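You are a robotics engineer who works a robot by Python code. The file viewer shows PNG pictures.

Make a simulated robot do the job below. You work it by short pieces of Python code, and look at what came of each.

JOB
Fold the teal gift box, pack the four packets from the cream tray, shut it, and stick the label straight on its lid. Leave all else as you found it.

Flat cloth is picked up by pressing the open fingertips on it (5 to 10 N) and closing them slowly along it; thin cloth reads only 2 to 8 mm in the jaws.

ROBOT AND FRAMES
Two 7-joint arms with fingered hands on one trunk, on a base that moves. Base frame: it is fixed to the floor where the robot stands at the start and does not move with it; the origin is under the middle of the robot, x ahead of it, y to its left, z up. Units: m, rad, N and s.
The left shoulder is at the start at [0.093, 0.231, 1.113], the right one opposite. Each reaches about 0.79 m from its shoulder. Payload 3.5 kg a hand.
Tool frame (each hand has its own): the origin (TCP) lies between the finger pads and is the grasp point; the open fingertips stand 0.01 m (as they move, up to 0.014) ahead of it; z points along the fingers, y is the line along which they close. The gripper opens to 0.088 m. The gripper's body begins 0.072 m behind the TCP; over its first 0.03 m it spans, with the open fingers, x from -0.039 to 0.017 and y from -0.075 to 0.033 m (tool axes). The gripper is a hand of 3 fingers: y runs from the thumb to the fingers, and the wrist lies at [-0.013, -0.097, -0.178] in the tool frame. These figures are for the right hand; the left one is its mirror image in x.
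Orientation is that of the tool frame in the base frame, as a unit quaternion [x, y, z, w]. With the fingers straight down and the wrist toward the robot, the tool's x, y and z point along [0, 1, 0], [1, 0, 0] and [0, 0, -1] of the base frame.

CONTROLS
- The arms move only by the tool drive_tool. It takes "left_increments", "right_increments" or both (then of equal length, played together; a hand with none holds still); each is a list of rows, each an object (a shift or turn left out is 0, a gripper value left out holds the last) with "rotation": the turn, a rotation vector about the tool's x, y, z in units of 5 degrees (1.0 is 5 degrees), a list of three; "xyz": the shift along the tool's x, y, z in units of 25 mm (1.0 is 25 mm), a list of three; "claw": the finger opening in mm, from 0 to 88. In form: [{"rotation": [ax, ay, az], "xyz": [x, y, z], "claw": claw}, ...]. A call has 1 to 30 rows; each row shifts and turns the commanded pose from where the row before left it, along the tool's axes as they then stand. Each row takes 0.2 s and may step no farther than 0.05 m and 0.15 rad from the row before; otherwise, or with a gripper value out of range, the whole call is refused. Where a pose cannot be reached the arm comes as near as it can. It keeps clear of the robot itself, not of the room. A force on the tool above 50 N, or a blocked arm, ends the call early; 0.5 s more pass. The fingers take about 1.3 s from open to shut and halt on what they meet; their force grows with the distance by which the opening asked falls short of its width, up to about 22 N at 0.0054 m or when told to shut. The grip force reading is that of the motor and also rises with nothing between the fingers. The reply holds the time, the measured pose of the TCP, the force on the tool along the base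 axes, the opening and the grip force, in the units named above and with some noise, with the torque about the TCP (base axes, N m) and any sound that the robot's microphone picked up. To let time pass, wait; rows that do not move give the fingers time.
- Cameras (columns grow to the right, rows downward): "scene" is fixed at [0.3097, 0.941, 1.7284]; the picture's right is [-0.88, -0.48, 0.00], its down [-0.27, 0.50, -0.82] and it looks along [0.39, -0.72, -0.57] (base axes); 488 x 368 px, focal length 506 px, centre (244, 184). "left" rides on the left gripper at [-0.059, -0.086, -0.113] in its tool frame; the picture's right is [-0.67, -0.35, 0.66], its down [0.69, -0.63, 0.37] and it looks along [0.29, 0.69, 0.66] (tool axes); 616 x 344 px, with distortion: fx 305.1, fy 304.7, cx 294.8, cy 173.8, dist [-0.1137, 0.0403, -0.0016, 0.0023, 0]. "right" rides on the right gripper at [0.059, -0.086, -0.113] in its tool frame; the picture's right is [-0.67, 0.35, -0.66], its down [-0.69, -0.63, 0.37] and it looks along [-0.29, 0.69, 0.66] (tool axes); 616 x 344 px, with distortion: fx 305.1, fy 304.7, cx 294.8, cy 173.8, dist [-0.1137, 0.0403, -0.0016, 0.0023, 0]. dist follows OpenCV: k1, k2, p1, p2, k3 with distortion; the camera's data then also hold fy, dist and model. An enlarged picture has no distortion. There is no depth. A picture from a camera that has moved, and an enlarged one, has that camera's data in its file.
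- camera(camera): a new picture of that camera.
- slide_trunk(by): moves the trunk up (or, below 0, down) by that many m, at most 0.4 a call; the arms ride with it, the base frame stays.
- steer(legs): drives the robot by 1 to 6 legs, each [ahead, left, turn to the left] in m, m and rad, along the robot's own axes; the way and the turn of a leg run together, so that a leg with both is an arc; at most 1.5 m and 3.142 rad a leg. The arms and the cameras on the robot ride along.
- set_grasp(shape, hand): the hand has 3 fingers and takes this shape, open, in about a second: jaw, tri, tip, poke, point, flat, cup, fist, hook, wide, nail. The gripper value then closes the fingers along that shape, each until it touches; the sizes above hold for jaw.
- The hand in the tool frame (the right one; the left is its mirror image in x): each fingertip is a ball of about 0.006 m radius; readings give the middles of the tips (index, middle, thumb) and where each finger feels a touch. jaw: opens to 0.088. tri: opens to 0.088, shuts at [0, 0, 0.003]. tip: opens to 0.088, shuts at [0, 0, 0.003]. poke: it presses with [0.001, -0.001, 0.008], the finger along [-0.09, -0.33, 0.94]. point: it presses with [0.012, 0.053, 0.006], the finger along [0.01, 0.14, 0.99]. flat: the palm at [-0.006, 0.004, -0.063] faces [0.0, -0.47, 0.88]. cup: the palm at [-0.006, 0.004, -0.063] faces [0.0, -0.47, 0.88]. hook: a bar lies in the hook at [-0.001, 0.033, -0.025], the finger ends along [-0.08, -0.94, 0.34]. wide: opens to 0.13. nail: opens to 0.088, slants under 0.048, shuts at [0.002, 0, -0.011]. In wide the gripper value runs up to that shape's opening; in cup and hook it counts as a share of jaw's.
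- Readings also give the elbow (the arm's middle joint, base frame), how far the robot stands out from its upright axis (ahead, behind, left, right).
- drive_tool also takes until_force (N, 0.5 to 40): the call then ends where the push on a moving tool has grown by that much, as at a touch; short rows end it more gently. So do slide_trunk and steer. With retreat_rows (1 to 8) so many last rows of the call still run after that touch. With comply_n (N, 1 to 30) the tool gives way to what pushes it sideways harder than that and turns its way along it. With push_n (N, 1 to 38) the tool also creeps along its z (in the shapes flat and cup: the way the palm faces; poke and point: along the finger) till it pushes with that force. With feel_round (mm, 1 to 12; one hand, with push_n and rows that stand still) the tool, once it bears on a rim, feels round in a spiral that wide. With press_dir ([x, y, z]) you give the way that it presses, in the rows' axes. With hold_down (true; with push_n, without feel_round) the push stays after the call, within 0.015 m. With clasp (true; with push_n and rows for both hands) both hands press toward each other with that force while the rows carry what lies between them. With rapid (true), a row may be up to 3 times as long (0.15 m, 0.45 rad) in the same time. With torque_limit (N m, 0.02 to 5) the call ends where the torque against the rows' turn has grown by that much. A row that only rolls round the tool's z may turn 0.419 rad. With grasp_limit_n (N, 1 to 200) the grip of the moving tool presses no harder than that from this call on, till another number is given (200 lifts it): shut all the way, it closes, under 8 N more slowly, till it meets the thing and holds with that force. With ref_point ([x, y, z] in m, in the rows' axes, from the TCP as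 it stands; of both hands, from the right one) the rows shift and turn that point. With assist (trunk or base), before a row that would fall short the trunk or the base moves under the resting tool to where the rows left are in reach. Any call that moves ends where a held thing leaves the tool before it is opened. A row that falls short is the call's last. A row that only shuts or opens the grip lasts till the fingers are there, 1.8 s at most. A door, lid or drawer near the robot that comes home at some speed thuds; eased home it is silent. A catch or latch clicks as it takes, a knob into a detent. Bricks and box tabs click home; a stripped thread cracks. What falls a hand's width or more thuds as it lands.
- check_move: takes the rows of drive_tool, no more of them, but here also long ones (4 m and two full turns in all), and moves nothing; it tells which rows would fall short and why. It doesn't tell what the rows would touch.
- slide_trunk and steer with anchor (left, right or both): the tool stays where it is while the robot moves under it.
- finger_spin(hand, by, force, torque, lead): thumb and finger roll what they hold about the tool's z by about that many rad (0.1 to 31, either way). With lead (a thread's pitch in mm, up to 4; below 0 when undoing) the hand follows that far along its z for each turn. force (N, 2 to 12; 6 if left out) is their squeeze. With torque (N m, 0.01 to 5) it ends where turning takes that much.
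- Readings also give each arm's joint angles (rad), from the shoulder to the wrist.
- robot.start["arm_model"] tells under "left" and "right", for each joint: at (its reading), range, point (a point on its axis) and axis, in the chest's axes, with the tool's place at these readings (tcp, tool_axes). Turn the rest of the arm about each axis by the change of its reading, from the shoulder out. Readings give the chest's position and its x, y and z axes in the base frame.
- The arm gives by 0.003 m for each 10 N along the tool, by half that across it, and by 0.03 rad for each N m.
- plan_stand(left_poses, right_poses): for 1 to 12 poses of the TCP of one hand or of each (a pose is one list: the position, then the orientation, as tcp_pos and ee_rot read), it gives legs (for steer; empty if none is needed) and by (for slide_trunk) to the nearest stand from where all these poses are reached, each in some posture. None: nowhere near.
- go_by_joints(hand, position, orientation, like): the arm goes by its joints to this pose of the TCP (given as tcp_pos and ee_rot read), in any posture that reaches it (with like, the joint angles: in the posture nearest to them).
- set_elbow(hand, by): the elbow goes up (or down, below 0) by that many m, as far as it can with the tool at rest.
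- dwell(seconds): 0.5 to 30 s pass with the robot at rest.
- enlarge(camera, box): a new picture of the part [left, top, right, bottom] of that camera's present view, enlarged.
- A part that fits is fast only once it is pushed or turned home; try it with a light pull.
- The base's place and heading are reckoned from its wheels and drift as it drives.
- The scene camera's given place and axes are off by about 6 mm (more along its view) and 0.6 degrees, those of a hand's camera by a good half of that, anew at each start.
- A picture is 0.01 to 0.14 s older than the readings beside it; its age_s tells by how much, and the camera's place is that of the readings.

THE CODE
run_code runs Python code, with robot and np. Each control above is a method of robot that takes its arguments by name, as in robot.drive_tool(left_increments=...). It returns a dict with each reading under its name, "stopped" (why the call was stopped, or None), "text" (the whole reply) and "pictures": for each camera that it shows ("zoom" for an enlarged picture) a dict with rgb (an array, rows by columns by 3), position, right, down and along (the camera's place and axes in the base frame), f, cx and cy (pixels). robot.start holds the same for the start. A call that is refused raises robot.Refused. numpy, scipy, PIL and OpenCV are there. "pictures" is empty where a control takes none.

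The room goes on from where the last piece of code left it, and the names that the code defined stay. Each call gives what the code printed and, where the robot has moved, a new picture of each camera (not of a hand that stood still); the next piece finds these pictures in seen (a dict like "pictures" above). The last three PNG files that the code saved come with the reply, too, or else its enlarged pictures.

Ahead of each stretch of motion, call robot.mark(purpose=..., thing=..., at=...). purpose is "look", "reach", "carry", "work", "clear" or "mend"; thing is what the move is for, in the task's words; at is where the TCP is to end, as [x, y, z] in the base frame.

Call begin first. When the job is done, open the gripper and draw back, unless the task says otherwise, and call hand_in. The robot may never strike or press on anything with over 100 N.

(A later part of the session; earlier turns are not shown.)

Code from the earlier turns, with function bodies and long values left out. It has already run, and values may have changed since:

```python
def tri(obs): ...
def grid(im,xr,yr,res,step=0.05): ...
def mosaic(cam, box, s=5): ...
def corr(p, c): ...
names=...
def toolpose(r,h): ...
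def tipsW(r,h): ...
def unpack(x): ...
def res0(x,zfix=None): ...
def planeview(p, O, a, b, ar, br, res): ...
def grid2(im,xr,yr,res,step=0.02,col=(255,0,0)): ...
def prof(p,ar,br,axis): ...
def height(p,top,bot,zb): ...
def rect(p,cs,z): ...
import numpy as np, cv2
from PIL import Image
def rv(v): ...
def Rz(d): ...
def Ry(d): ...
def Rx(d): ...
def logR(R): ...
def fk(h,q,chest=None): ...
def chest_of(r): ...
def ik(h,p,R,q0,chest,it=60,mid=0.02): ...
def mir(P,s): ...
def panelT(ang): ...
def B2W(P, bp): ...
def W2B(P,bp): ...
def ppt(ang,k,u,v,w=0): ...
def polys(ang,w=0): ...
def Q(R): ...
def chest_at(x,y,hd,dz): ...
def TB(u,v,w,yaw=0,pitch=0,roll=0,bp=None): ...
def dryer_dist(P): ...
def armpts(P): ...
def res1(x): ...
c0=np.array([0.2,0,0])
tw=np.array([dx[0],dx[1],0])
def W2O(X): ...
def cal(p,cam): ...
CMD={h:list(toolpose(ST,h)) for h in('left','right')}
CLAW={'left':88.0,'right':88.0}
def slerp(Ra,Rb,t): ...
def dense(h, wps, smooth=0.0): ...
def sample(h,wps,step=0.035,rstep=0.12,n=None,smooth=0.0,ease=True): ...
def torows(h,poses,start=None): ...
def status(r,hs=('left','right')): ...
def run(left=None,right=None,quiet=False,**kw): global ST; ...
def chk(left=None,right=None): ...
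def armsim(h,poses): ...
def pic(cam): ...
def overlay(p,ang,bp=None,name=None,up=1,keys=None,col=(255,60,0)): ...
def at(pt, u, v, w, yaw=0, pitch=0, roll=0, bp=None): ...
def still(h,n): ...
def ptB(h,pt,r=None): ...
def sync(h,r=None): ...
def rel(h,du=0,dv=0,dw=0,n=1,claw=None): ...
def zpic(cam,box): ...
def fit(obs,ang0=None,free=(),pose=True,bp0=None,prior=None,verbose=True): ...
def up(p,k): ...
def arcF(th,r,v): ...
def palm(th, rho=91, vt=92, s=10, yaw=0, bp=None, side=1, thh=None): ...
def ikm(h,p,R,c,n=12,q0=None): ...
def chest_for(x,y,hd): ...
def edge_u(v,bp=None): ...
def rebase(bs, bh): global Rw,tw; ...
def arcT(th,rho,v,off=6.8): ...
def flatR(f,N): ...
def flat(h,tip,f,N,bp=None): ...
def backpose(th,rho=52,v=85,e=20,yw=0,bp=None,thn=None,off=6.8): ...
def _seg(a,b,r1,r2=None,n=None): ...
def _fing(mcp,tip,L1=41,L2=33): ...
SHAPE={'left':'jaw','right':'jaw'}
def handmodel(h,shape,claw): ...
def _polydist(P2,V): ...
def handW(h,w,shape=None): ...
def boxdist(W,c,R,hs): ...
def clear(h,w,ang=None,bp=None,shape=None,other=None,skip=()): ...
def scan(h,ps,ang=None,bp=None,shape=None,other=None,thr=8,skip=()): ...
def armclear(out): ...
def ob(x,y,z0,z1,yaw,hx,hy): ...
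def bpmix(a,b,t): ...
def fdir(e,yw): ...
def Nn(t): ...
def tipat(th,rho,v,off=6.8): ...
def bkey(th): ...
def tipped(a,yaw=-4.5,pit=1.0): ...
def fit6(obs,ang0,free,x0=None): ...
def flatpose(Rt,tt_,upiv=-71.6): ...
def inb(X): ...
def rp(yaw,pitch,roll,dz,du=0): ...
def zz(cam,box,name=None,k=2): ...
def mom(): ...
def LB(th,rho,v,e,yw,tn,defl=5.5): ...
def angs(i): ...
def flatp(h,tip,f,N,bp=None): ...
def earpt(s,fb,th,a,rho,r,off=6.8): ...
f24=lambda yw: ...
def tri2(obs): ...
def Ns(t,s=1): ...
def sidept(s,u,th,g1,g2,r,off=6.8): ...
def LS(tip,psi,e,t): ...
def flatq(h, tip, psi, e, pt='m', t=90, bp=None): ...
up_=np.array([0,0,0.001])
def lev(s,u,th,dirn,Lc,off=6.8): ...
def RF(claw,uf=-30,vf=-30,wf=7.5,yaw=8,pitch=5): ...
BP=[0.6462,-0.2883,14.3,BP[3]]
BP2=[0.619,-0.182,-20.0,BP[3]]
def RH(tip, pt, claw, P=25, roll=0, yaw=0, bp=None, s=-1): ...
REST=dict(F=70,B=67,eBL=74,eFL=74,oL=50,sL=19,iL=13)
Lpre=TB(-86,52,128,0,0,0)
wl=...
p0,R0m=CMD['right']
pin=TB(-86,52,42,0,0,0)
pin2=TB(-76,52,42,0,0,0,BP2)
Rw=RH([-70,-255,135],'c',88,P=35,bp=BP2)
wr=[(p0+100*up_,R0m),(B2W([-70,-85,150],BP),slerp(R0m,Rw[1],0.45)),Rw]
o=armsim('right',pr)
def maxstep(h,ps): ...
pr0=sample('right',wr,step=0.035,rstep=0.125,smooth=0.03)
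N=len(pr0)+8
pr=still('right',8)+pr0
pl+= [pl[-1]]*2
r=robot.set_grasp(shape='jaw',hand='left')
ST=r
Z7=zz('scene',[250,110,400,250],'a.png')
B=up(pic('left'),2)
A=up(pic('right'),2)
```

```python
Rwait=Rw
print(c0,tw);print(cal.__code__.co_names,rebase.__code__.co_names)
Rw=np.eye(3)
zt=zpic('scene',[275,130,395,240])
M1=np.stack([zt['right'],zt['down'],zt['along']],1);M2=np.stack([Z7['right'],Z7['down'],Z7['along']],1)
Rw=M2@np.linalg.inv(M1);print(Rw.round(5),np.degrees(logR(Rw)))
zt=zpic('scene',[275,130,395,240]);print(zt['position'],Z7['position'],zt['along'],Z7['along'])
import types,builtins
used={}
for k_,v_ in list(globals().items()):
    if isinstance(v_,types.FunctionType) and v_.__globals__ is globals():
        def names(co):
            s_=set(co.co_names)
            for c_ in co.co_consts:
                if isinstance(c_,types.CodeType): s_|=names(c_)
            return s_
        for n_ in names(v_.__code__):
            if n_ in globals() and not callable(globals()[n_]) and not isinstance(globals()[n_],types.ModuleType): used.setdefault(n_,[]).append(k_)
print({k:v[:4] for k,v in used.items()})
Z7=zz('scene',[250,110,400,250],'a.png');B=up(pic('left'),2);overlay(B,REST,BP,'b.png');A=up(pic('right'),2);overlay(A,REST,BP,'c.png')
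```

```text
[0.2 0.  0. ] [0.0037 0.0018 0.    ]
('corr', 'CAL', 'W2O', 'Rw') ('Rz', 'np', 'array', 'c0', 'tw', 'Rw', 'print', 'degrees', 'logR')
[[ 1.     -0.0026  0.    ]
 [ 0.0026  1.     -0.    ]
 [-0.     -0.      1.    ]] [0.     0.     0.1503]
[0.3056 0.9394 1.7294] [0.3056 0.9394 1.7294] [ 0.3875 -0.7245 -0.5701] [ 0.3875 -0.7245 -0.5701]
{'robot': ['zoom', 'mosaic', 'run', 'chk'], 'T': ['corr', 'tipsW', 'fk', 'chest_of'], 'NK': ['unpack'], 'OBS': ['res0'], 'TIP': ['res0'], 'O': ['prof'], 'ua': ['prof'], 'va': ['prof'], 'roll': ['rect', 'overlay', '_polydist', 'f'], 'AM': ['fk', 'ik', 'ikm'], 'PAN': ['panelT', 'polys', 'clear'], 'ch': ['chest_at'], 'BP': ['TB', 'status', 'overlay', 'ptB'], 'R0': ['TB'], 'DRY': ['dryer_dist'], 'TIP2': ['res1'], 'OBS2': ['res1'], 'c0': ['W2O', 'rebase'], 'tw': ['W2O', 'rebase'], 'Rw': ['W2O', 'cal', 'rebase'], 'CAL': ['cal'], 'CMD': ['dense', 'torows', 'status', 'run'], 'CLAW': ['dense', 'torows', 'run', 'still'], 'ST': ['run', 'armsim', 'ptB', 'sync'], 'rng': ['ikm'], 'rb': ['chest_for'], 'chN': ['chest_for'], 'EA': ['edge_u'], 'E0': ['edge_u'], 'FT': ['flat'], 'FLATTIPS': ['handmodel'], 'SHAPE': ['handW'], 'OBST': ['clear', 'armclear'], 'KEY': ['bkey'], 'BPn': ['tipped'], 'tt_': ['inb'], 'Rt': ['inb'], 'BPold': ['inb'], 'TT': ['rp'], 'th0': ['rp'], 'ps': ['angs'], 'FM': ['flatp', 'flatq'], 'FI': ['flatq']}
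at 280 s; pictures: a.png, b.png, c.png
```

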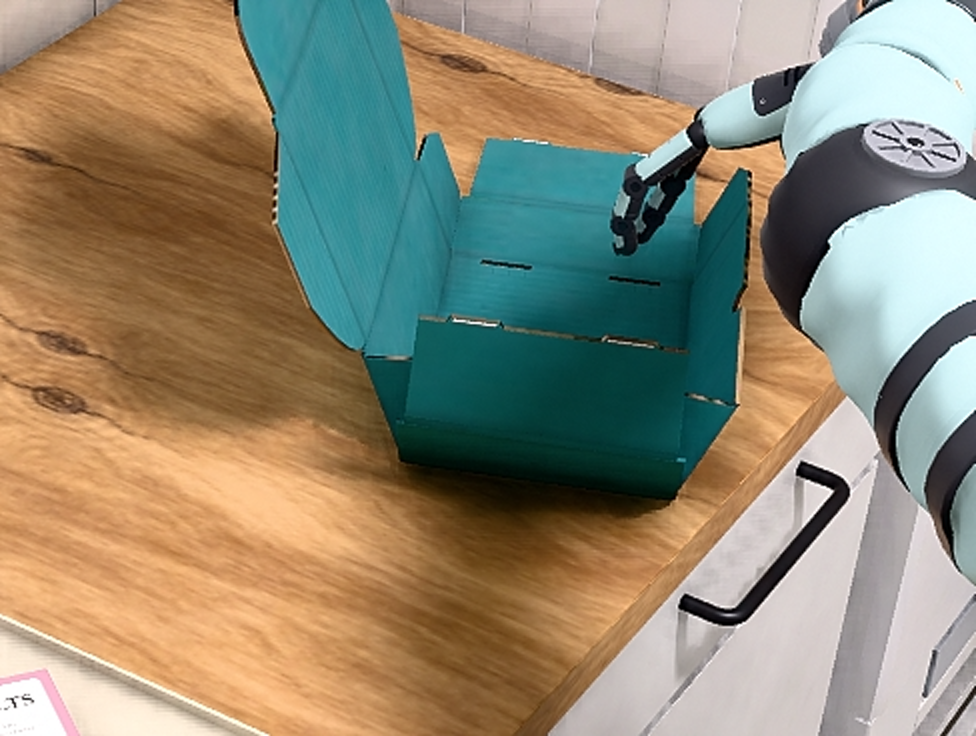

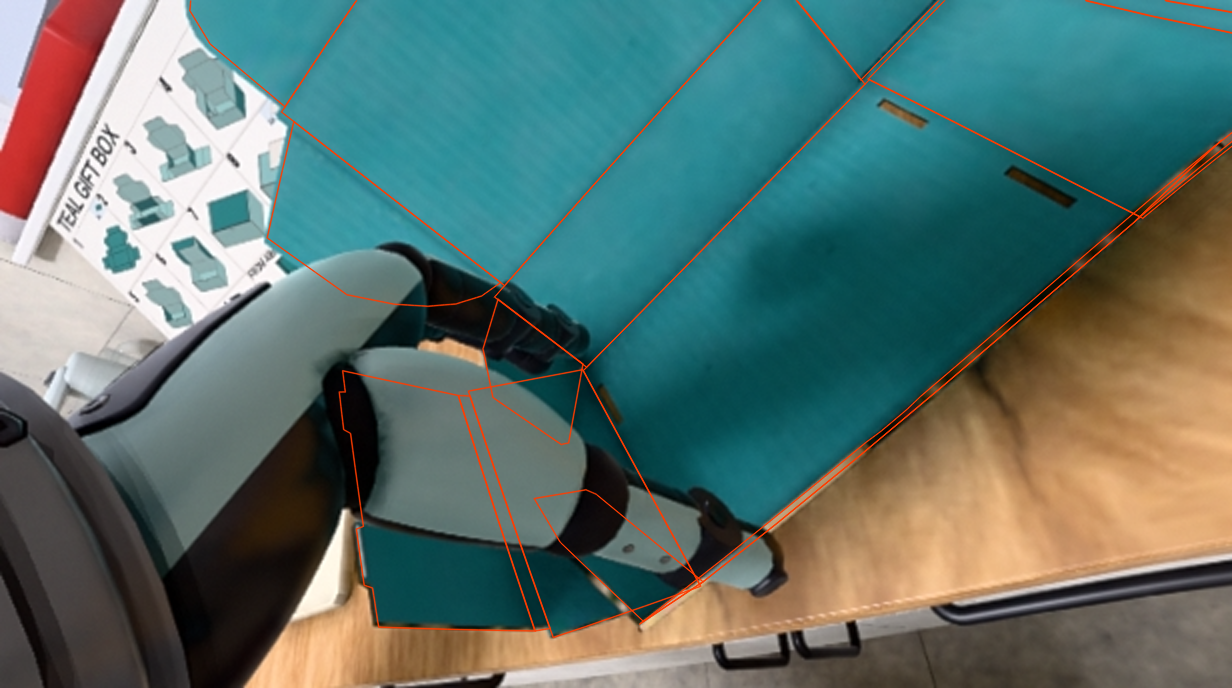

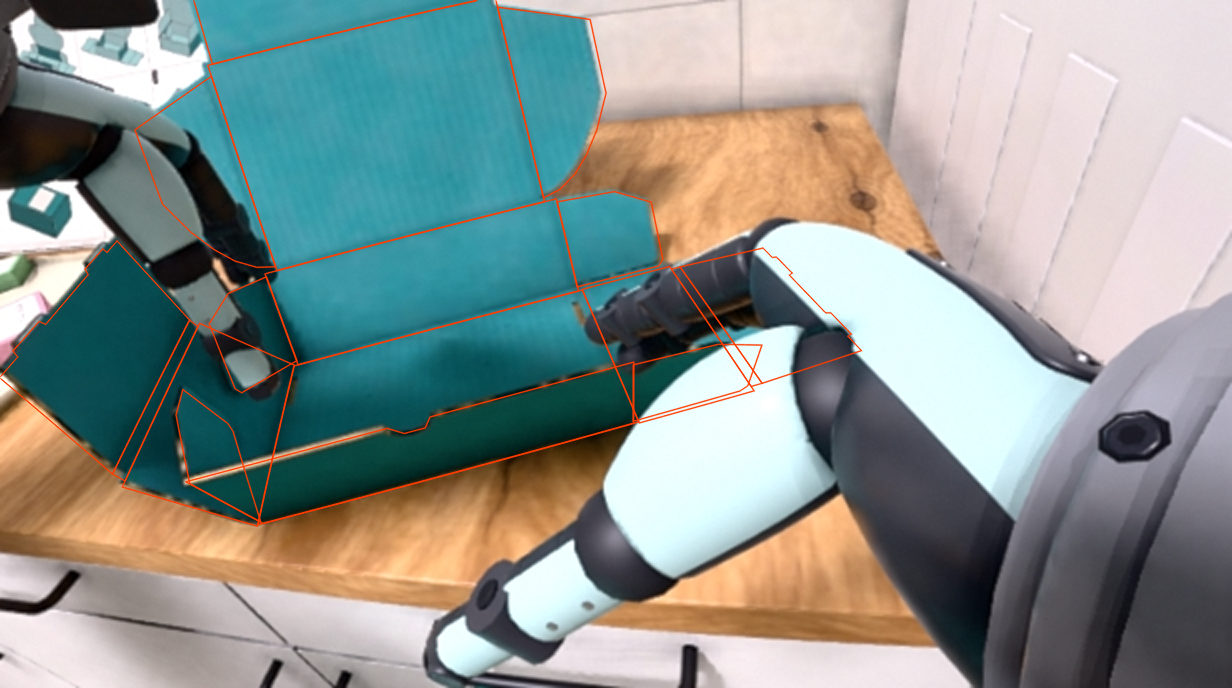

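```python
ANG=dict(REST);sync('right')
pin=TB(-86,52,43,0,-10,0)
ps=sample('left',[TB(-88,52,85,0,-8,0)+(56,),pin+(40,)],step=0.025,smooth=0.01)
scan('left',ps,ANG,shape='jaw',other=handW('right',CMD['right']+[88],'jaw'),thr=12);chk(left=ps)
robot.mark(purpose='reach',thing='front wall of the teal gift box',at=[float(x) for x in pin[0]])
r=run(left=ps,quiet=True)
r=run(left=[pin+(0,)],grasp_limit_n=200)
Z7=zz('scene',[250,110,400,250],'a.png');A=up(pic('right'),2);overlay(A,dict(REST,F=76),BP,'c.png')
```

```text
left near: none
5 rows; every row is in reach
left fingertips at the last pose, as now bent (base frame): [[0.596, -0.25, 0.927], [0.598, -0.236, 0.927], [0.511, -0.276, 0.911]]
  > left_mean force: [0.34, -0.06, 0.36]
  > left_touch: [[-0.0054, -0.0021, 0.0038], [0.0078, -0.0007, 0.0047], [-0.0002, -0.0048, 0.0023]]
  > right_mean force: [0.11, -0.08, -0.2]
  > left joints allow a turn about the tool's z of: [2.618, 0.0]
L t285.7 tcp [-87.5  54.2  41.2] dcmd [-1.5  2.2 -1.8] drot [ 0.   1.1 -0. ] F [ 0.2 -1.1  2.1] w 0.0 g 22.2 elb [0.42 0.01 1.12] q [ 1.7 -0.2 -1.3  0.8  1.4 -2.1  2.6]
   tips [[-85.4, 48.9, 39.1], [-85.1, 62.2, 38.5], [-95.2, 52.8, 36.7]]
at 286 s; pictures: scene, left, a.png, c.png
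```

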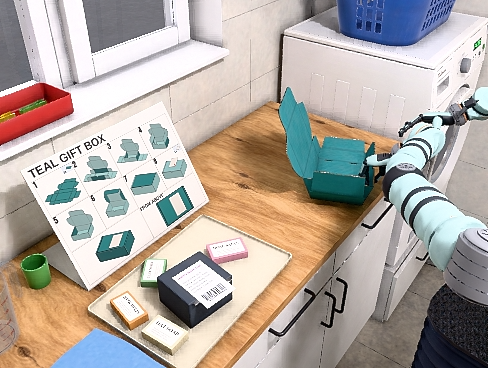

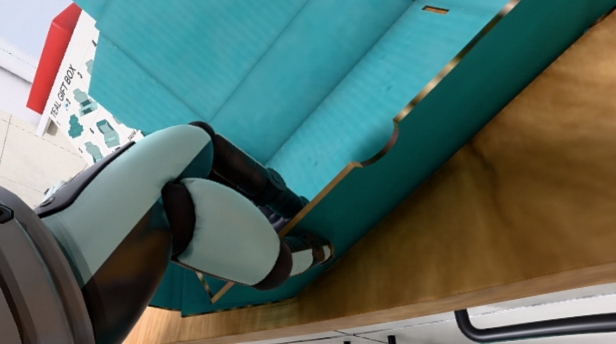

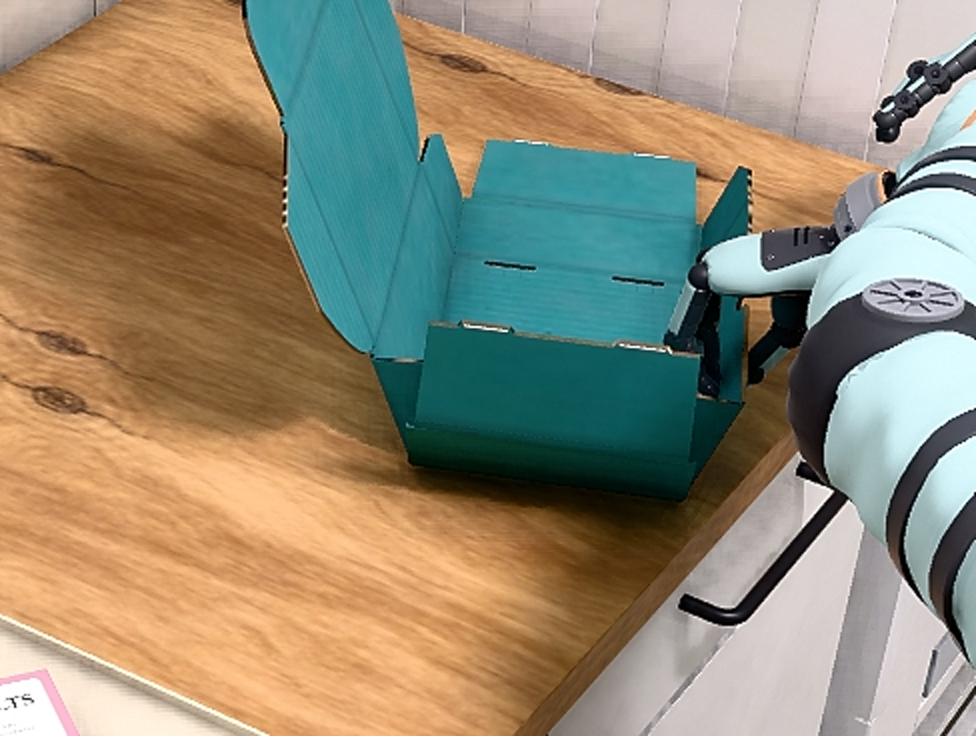

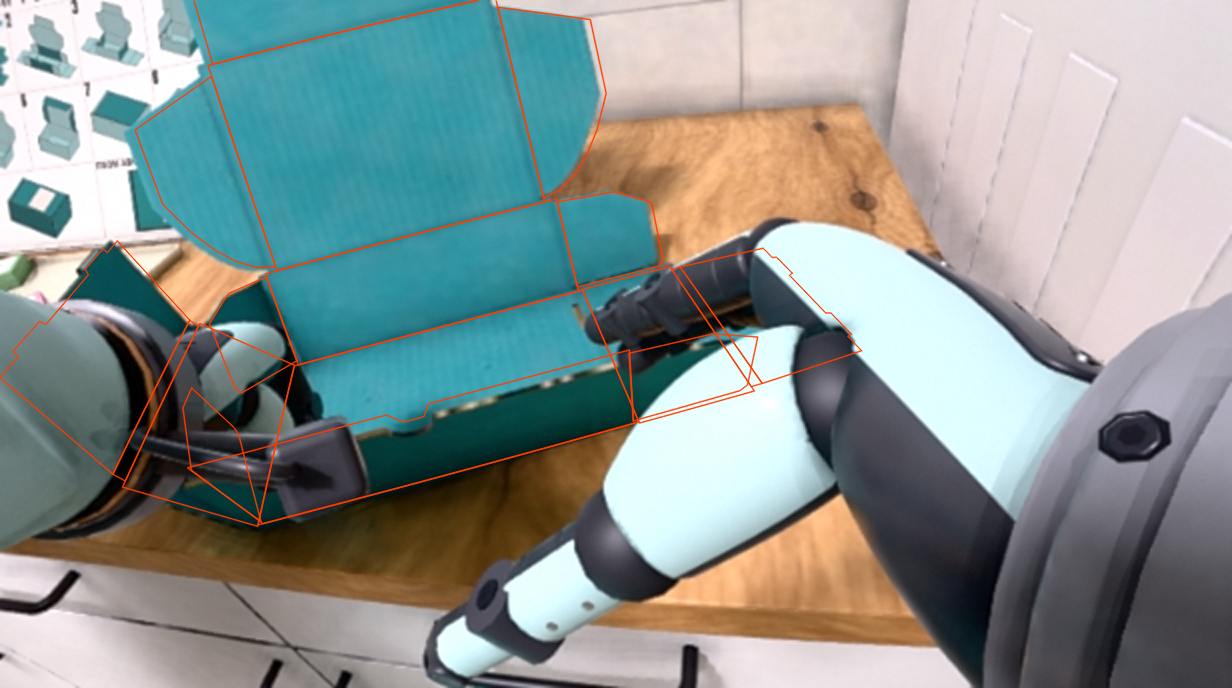

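```python
def bpm(t,b0,b1): return list(np.array(b0)*(1-t)+np.array(b1)*t)
wl=[TB(-86+9*t,52,43+2.5*t,-3*t,-10+16*t,0,bpm(t,BP,BP2))+(0,) for t in(0.25,0.5,0.75,1)]
ps=sample('left',wl,step=0.012,rstep=0.06)
chk(left=ps)
robot.mark(purpose='carry',thing='teal gift box (turn it square, away from the dryer)',at=[float(x) for x in wl[-1][0]])
r=run(left=ps)
BP=list(BP2)
Z7=zz('scene',[220,90,410,270],'a.png');A=up(pic('right'),2);overlay(A,dict(REST,F=82),BP,'c.png');B=up(pic('left'),2);overlay(B,dict(REST,F=82),BP,'b.png')
```

```text
14 rows; every row is in reach
left fingertips at the last pose, as now bent (base frame): [[0.563, -0.11, 0.92], [0.568, -0.098, 0.92], [0.556, -0.103, 0.923]]
  > left_touch: [[-0.0047, -0.0018, 0.0041], [0.009, -0.0006, 0.0037], [-0.0016, -0.0048, 0.0015]]
  > left joints allow a turn about the tool's z of: [2.793, -1.396]
L t289.5 tcp [-34.4 197.9  43.5] dcmd [ 0.   1.9 -2. ] drot [-0.3  0.8 -0.3] F [1.  0.4 0.3] w 0.0 g 21.9 elb [0.54 0.23 1.11] q [ 1.4  0.6 -1.2  1.8  1.4 -1.8  2. ]
   tips [[-36.4, 192.8, 41.0], [-27.2, 204.1, 39.8], [-42.1, 202.0, 41.2]]
at 289 s; pictures: scene, left, a.png, c.png, b.png
```

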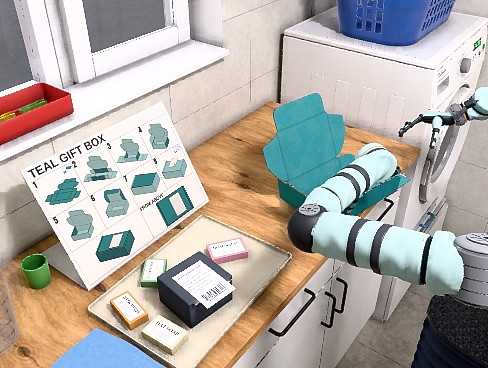

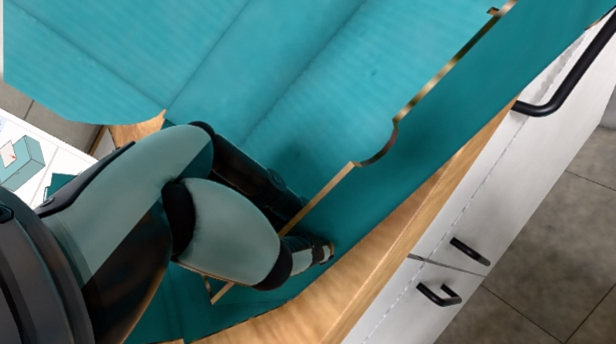

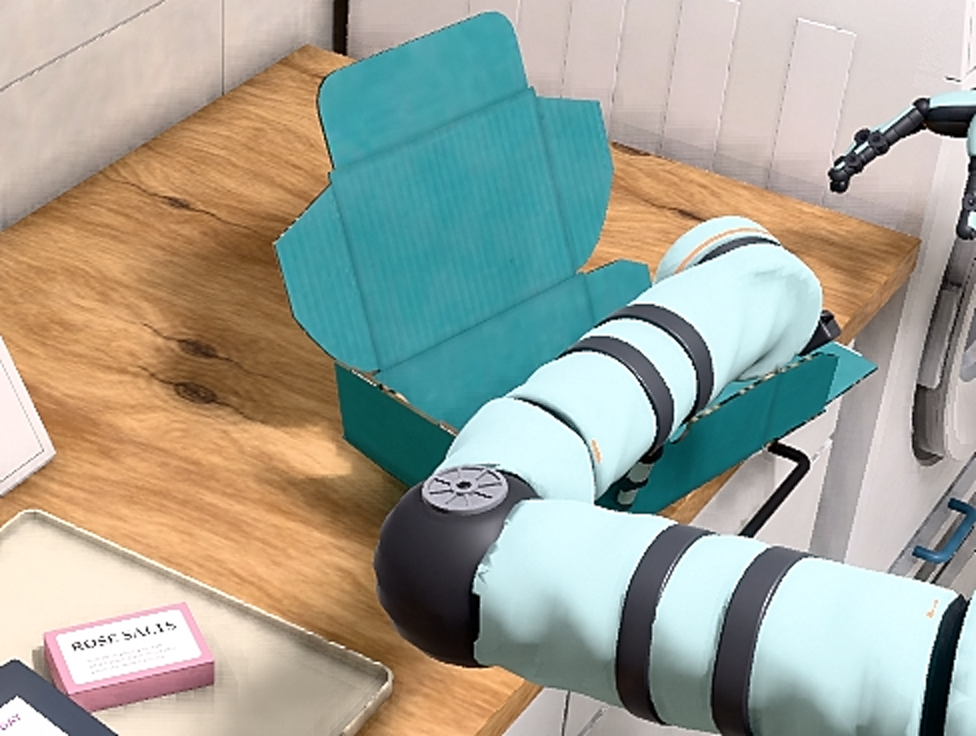

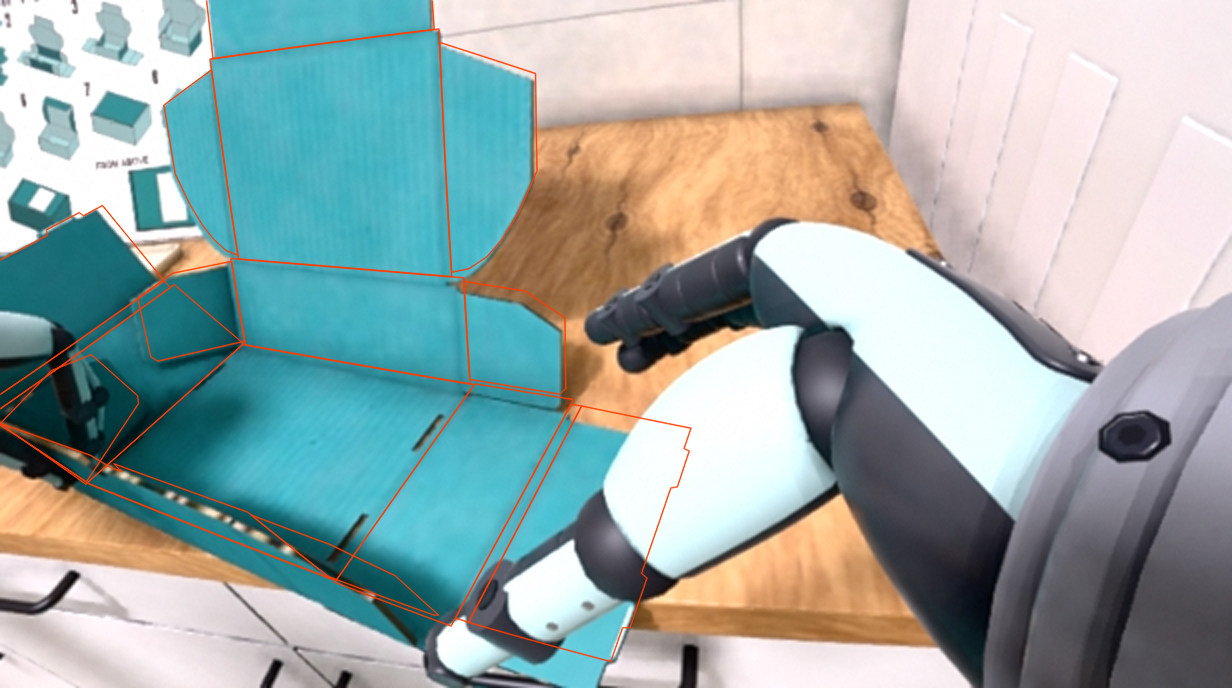

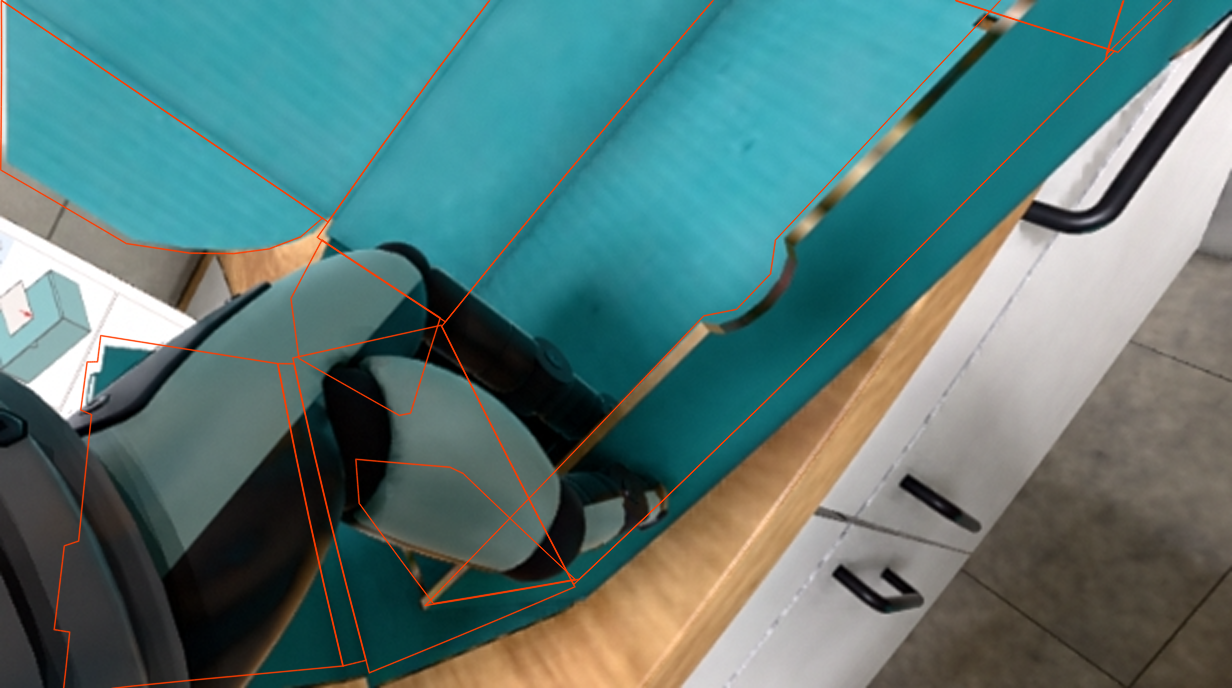

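```python
robot.mark(purpose='work',thing='teal gift box (hold it down)',at=[float(x) for x in CMD['left'][0]])
r=run(left=still('left',5),push_n=11,hold_down=True)
Z7=zz('scene',[220,90,410,270],'a.png');A=up(pic('right'),2);B=up(pic('left'),2)
Image.fromarray(A['rgb']).save('b.png');Image.fromarray(B['rgb']).save('c.png')
```

```text
> left_mean force: [0.79, 0.51, 9.05]
  > left_still pressing with: 11
  > left_touch: [[-0.0045, -0.001, 0.0045], [0.0092, -0.0019, 0.0024], [-0.001, -0.0053, 0.0007]]
  > right_mean force: [0.11, -0.04, -0.11]
  > left joints allow a turn about the tool's z of: [2.793, -1.396]
L t290.6 tcp [-78.   53.5  42.2] dcmd [-1.   1.5 -3.3] drot [-0.5  0.6 -0.2] F [ 1.1  1.7 11.3] w 0.0 g 21.7 elb [0.54 0.22 1.11] q [ 1.4  0.6 -1.2  1.8  1.4 -1.8  2. ]
   tips [[-77.1, 48.0, 39.3], [-75.6, 62.7, 38.5], [-86.7, 52.6, 39.9]]
at 291 s; pictures: scene, a.png, b.png, c.png
```

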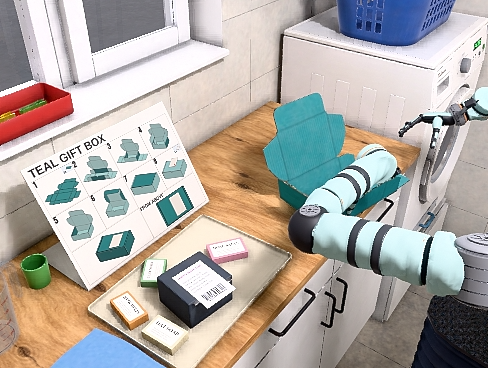

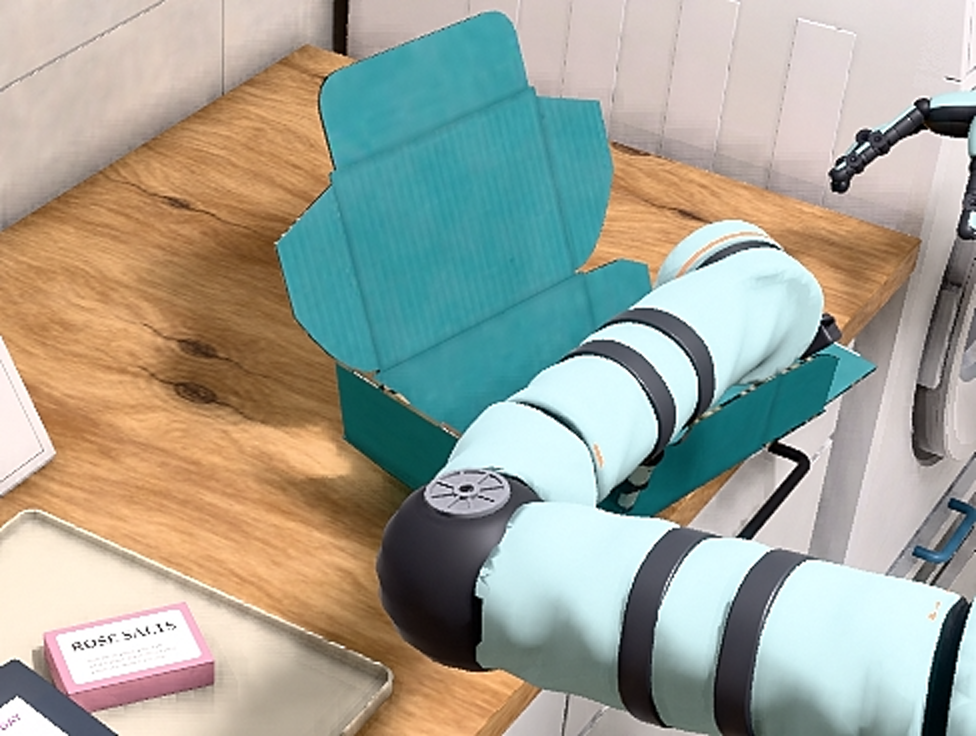

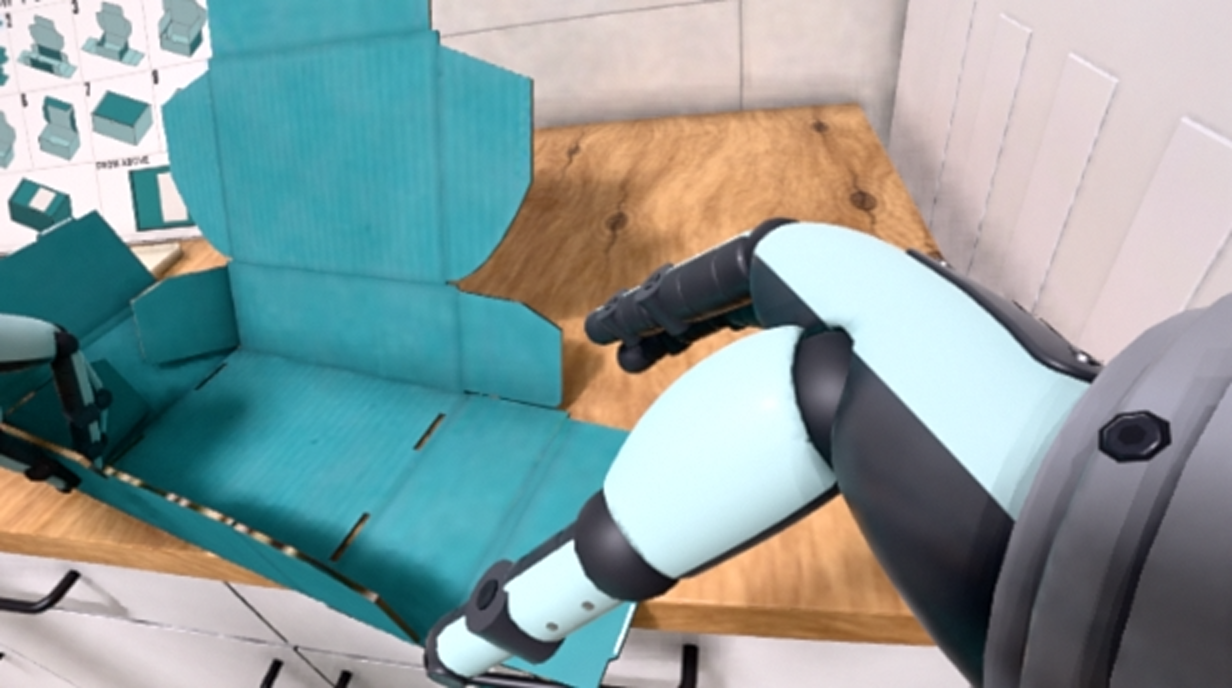

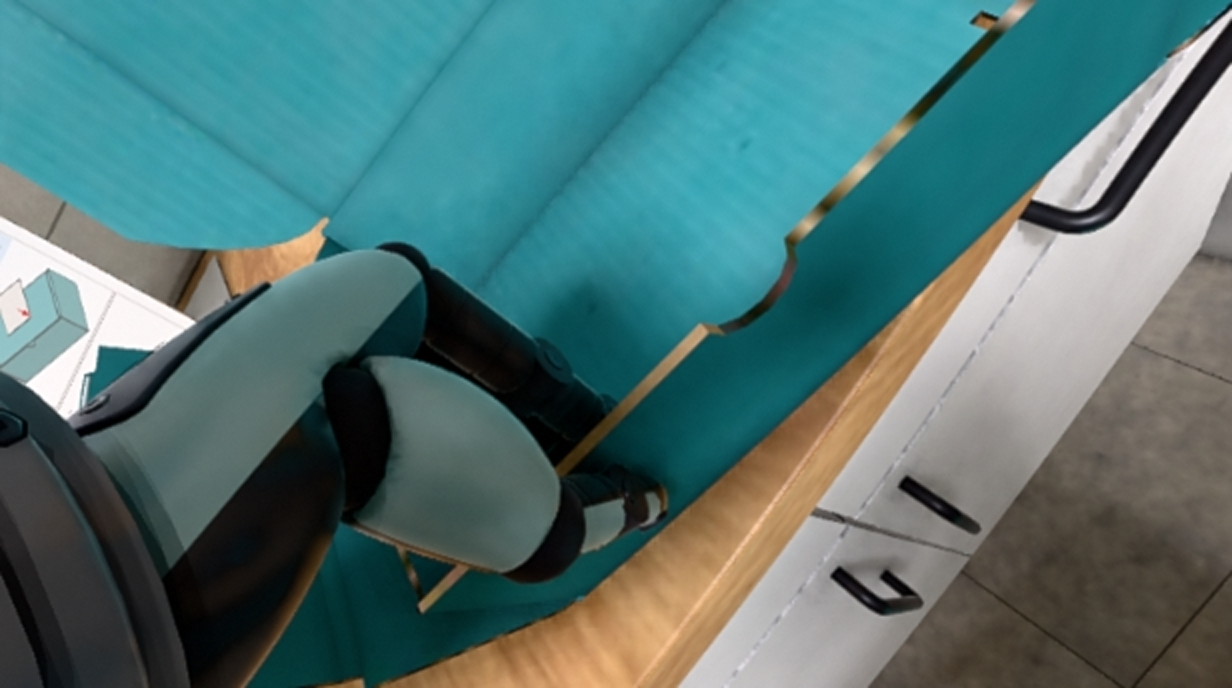

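```python
obs=[(A,'base',(38,-102.3,0),430,431),(A,'base',(-38,-102.3,0),351,536),(A,'base',(38,102.3,0),211,376),(A,'B',(140.2,-97.2,0),448,283),(A,'B',(140.2,97.2,0),230,260),(A,'lid',(253,-157,0),532,79),(A,'lid',(280,-97.2,0),438,31),(A,'eBR',(122,-173,0),561,328),(A,'iL',(66,250,0),96,211),(A,'eFR',(-122,-173,0),419,642),(A,'oR',(73,-177.4,0),569,412),
(B,'F',(-140,11,0),706,328),(B,'F',(-140,-11,0),793,241),(B,'F',(-140,106,0),420,608),(B,'B',(140.2,97.2,0),327,219),(B,'oL',(-73,177.4,0),364,684),
(Z7,'lid',(253,157,0),275,244),(Z7,'lid',(253,-157,0),597,101),(Z7,'iR',(-66,-250,0),876,368),(Z7,'eBR',(122,-173,0),646,262),(Z7,'iL',(66,250,0),335,362),(Z7,'oL',(73,177.4,0),343,438)]
b,a=fit(obs,dict(REST,F=84),['F','B','lid','oL','sL','iL']);BP=list(b);ANG=dict(a)
print([(v,round(edge_u(v))) for v in(-250,-177,-109,0,52,109)])
def RE(fb,th,a_,claw,P,r_=50,rho=24):
    return RH(earpt(-1,fb,th,a_,rho,r_),'f' if fb>0 else 't',claw,P=P)
wa=[RH([70,-235,95],'f',80,P=33),RH([104,-205,45],'f',76,P=30),RH([100,-158,22],'f',76,P=30)]
pa=sample('right',wa,step=0.03,rstep=0.11,smooth=0.02)
LH=handW('left',list(toolpose(ST,'left'))+[0],'jaw')
scan('right',pa,ANG,shape='jaw',other=LH,thr=15);armclear(armsim('right',pa))
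AS=[2,25,45,65,85,105,122,136]
wb=[RE(1,np.interp(a_,[2,30,90,136],[68,76,72,65]),a_,np.interp(a_,[0,60],[76,60]),30,rho=22) for a_ in AS]
for w,a_ in zip(wb,AS): scan('right',[w],dict(ANG,B=np.interp(a_,[2,30,90,136],[68,76,72,65]),eBR=a_),shape='jaw',other=LH,thr=8)
print([W2B(w[0],BP).round().tolist() for w in wb])
o=armsim('right',pa+wb);armclear(o);chk(right=pa+wb)
```

```text
pose [  0.6104  -0.1818 -21.3253   0.8806] d [-8.6  0.2 -1.3] ang {'F': 83.4, 'B': 69.9, 'eBL': 74.0, 'eFL': 74.0, 'oL': 49.0, 'sL': 25.8, 'iL': 0.8, 'lid': -3.6} res [  2.4   1.1   2.4   1.    2.5   1.7  -1.1   2.6   2.3   2.8   1.    0.1  -1.    0.6   0.6   2.4   0.6  -0.6 -13.6 -15.4   1.9   1.3   2.8   0.3   2.2   0.8
   2.7   1.2   3.8   0.6   3.2  -0.2  -0.3   0.8   0.   -0.8  -1.9  -0.1   0.4   1.2  -0.    0.5   0.3  -0.5]
[(-250, -26), (-177, -42), (-109, -57), (0, -82), (52, -93), (109, -106)]
right near: index-eBR 7@6, middle-eBR 11@6
right max err 0.000 end q [ 0.7  1.  -0.6  1.4  2.1 -0.6  0.4] elbow [ 0.17 -0.46  1.03] dryer 0.128
  arm clearance {'counter': (59, 7), 'dryer': (59, 4)}
right near: index-eBR -5@0, middle-eBR -0@0
right near: index-eBR -6@0, middle-eBR 0@0
right near: index-eBR -7@0, middle-eBR -0@0
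right near: index-eBR -6@0, middle-eBR -0@0
right near: index-eBR -7@0, middle-eBR -0@0
right near: index-eBR -5@0, middle-eBR -0@0
right near: index-eBR -3@0, middle-eBR -0@0
right near: index-eBR -1@0, middle-eBR 0@0
[[41.0, -154.0, 28.0], [22.0, -152.0, 34.0], [10.0, -144.0, 38.0], [1.0, -131.0, 42.0], [-5.0, -115.0, 45.0], [-4.0, -97.0, 47.0], [2.0, -83.0, 47.0], [9.0, -73.0, 46.0]]
right max err 0.000 end q [ 0.8  1.1 -0.8  1.8  1.4 -0.4  1.2] elbow [ 0.18 -0.47  1.05] dryer 0.128
  arm clearance {'counter': (59, 7), 'dryer': (59, 4)}
16 rows; every row is in reach
right fingertips at the last pose, as now bent (base frame): [[0.639, -0.266, 0.929], [0.639, -0.273, 0.917], [0.545, -0.234, 0.926]]
at 291 s; pictures: scene
```

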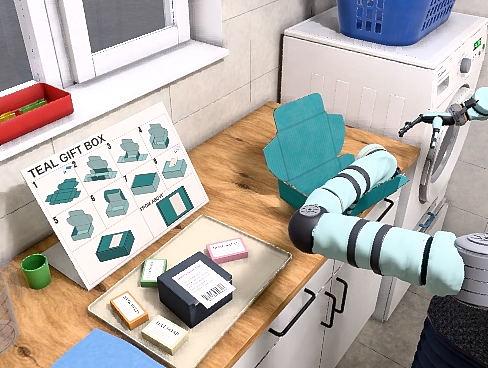

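```python
obs=[o_ for o_ in obs if o_[1]!='eFR']
b,a=fit(obs,dict(REST,F=84),['F','B','lid','oL']);BP=list(b);ANG=dict(a)
def RH(tip,pt,claw,P=25,roll=0,yaw=0,bp=None,s=-1):
    bp=bp or BP
    z=np.array([0,-s*np.cos(np.radians(P)),-np.sin(np.radians(P))]);y=np.array([1.,0,0]);R=np.stack([np.cross(y,z),y,z],1)@Rz(roll)
    R=Rz(bp[2]+yaw)@R;q={'f':[0.009*s,0.006+claw/2000,0.003],'i':[-0.005*s,0.005+claw/2000,0.002],'t':[0,-0.0065-claw/2000,0.002],'c':[0,0,0.0025]}[pt]
    return (B2W(tip,bp)-R@np.array(q),R,claw)
def RE(fb,th,a_,claw,P,r_=50,rho=34):
    return RH(earpt(-1,fb,th,a_,rho,r_),'i' if fb>0 else 't',claw,P=P)
wa=[RH([70,-235,95],'f',80,P=33),RH([106,-207,45],'f',76,P=30),RH([104,-162,21],'f',76,P=30)]
AS=[2,25,45,65,85,100,116]
wb=[RE(1,np.interp(a_,[2,30,90,136],[68,76,72,65]),a_,np.interp(a_,[0,60],[76,62]),30) for a_ in AS]
pa=sample('right',wa,step=0.03,rstep=0.11,smooth=0.02)
scan('right',pa,ANG,shape='jaw',other=LH,thr=15)
robot.mark(purpose='reach',thing='right back ear of the teal gift box',at=[float(x) for x in wa[-1][0]])
r=run(right=pa)
pb=sample('right',wb,step=0.011,rstep=0.1,smooth=0.005)
robot.mark(purpose='work',thing='right back ear of the teal gift box',at=[float(x) for x in wb[-1][0]])
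r=run(right=pb)
Z7=zz('scene',[220,90,410,270],'a.png');A=up(pic('right'),2);overlay(A,dict(ANG,B=67,eBR=116),BP,'b.png')
```

```text
pose [  0.6113  -0.1806 -21.4338   0.8806] d [ 0.8  1.3 -0.1] ang {'F': 85.2, 'B': 69.5, 'eBL': 74.0, 'eFL': 74.0, 'oL': 47.8, 'sL': 19.0, 'iL': 13.0, 'lid': -2.8} res [ 1.3  0.8  1.4  0.5  2.1  1.2 -1.7  2.3  2.2  2.3 -0.1  0.1 -2.1  0.6 -0.4  2.2  1.9 -0.7  0.6  1.1  0.2 -0.1 -0.7  0.6  0.9 -0.2  3.1  1.2  2.5  0.5 -1.6
  0.9 -0.7 -0.5 -2.7  0.6 -0.7  1.6  0.7 -0.2 -1.8  0.9]
right near: index-eBR 10@6, middle-eBR 15@6
  > left_still pressing with: 11
  > left_touch: [[-0.0051, -0.0015, 0.0042], [0.0104, -0.0015, 0.0041], [-0.0005, -0.0045, 0.0015]]
  > right joints allow a turn about the tool's z of: [2.094, -1.222]
R t293.2 tcp [  61.1 -160.5   30. ] dcmd [ 1.1 -0.4 -0.3] drot [ 0.  -0.1 -0. ] F [-0.2  0.5  0.2] w 0.0757 g 0.0 elb [ 0.18 -0.46  1.04] q [ 0.7  1.1 -0.7  1.4  2.2 -0.5  0.4]
   tips [[104.8, -154.7, 33.4], [104.8, -162.4, 20.4], [15.9, -158.6, 28.2]]
  > left_still pressing with: 11
  > left_touch: [[-0.0049, -0.0015, 0.0026], [0.0112, -0.0023, 0.0042], [0.0002, -0.005, 0.0012]]
  > right_touch: [[0.0091, 0.0393, 0.0099], -, -]
  > right joints allow a turn about the tool's z of: [0.0, 0.0]
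R t296.6 tcp [  4.7 -96.8  45.5] dcmd [ 0.9 -2.7 -0.7] drot [ 0.  -0.1 -0. ] F [-0.4 -1.  -0.2] w 0.0638 g 0.0 elb [ 0.2  -0.48  1.14] q [ 1.2  1.3 -1.5  1.8  1.8  0.1  0.8]
   tips [[40.5, -90.6, 48.3], [40.7, -98.7, 35.7], [-33.1, -93.9, 43.7]]
at 297 s; pictures: scene, right, a.png, b.png
```

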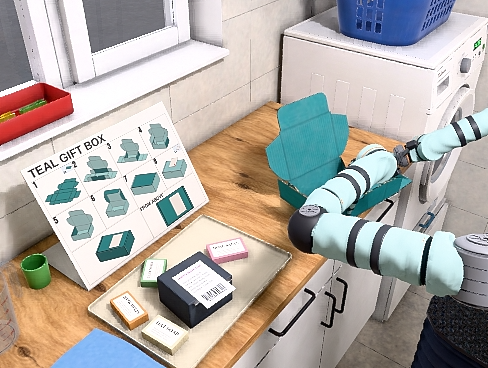

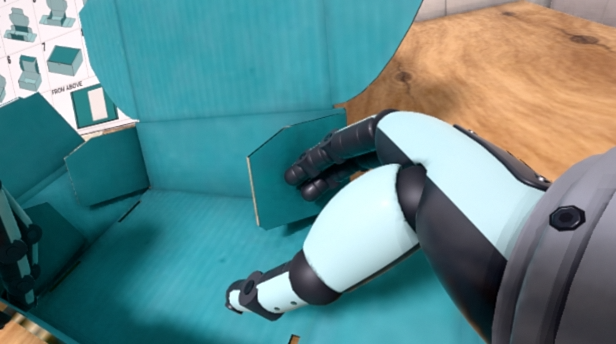

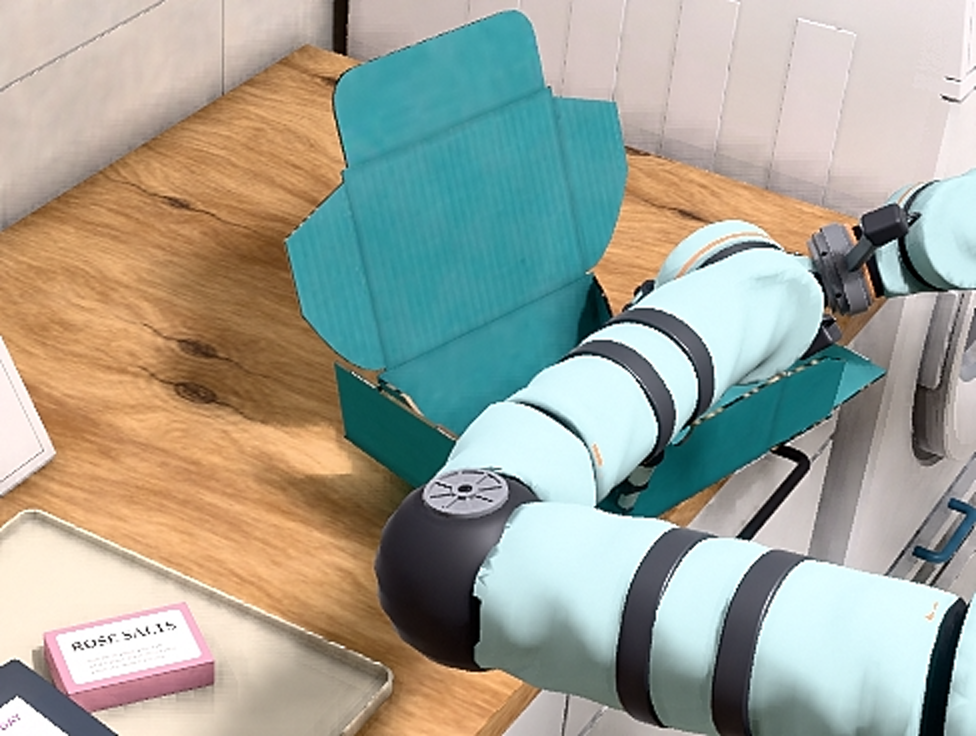

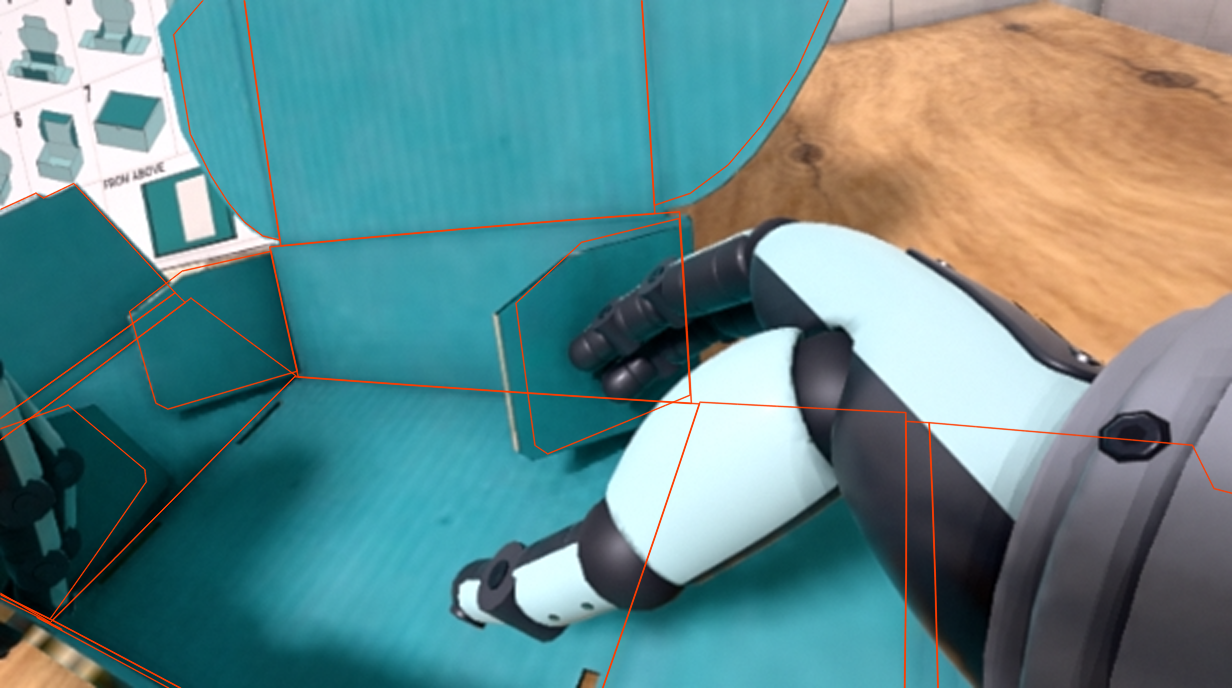

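```python
obs=[(A,'base',(38,102.3,0),258,423),(A,'B',(140.2,-97.2,0),665,209),(A,'B',(140.2,97.2,0),278,243),(A,'eBR',(122,-173,0),495,316),(A,'iL',(66,250,0),75,184),(A,'lid',(253,157,0),158,28),(A,'base',(-25,-102.3,0),590,670),(A,'eBL',(122,173,0),127,319),
(Z7,'lid',(253,157,0),284,240),(Z7,'lid',(253,-157,0),615,102),(Z7,'iR',(-66,-250,0),886,373),(Z7,'iL',(66,250,0),334,363),(Z7,'oL',(73,177.4,0),344,437),(Z7,'eFR',(-122,-173,0),845,361)]
b,a=fit(obs,dict(ANG,eBR=118),['F','B','lid','oL','eBR','eBL']);BP=list(b);ANG=dict(a,eBR=64)
wa=[RH([-36,-150,40],'t',62,P=30),RH([-55,-196,36],'t',66,P=30),RH([-92,-196,32],'t',70,P=30),RH([-92,-158,30],'t',70,P=30)]
pa=sample('right',wa,step=0.022,rstep=0.11,smooth=0.012)
scan('right',pa[3:],ANG,shape='jaw',other=LH,thr=12)
AS=[2,25,45,65,85,105,122,137]
wb=[RE(-1,ANG['F'],a_,np.interp(a_,[0,70,100,137],[70,56,54,66]),30,rho=33) for a_ in AS]
for w,a_ in zip(wb,AS):
    Hh=handW('right',w,'jaw');print(a_,W2B(Hh['thumb'][0][-1],BP).round(),W2B(Hh['index'][0][-1],BP).round(),earpt(-1,1,68,a_,34,50).round())
scan('right',wb,None,shape='jaw',other=LH,thr=30)
o=armsim('right',pa+wb);armclear(o);chk(right=pa+wb)
```

```text
pose [  0.6074  -0.1824 -22.7819   0.8806] d [-3.9 -1.9 -1.3] ang {'F': 82.5, 'B': 69.9, 'eBL': 68.9, 'eFL': 74.0, 'oL': 46.1, 'sL': 19.0, 'iL': 13.0, 'lid': -1.2, 'eBR': 129.2} res [ 2.1  0.1 -1.   3.8  1.2  1.7 -0.2  0.3  1.9  0.7 -0.6 -0.5  0.   1.5  0.4 -0.3 -0.1  1.2 -0.8 -0.8 -1.5  0.2  1.2 -0.  -0.6  1.1  0.  -0. ]
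right near: thumb-eFR 5@6
2 [ -81. -156.   32.] [   1. -153.   36.] [  89. -156.   30.]
25 [ -61. -154.   35.] [  16. -151.   39.] [  70. -154.   37.]
45 [ -46. -146.   37.] [  28. -143.   41.] [  56. -146.   43.]
65 [ -34. -133.   38.] [  36. -130.   42.] [  45. -133.   47.]
85 [ -27. -117.   39.] [  40. -114.   43.] [  39. -117.   50.]
105 [-26. -99.  39.] [ 42. -96.  43.] [ 38. -99.  50.]
122 [-30. -85.  39.] [ 43. -82.  43.] [ 42. -85.  49.]
137 [-37. -74.  38.] [ 41. -71.  42.] [ 48. -74.  46.]
right near: middle-counter 19@0
right max err 0.000 end q [ 0.7  1.1 -0.8  1.8  1.2 -0.4  1.3] elbow [ 0.16 -0.47  1.04] dryer 0.201
  arm clearance {}
18 rows; every row is in reach
right fingertips at the last pose, as now bent (base frame): [[0.617, -0.262, 0.922], [0.614, -0.27, 0.91], [0.546, -0.237, 0.918]]
at 297 s; pictures: scene
```

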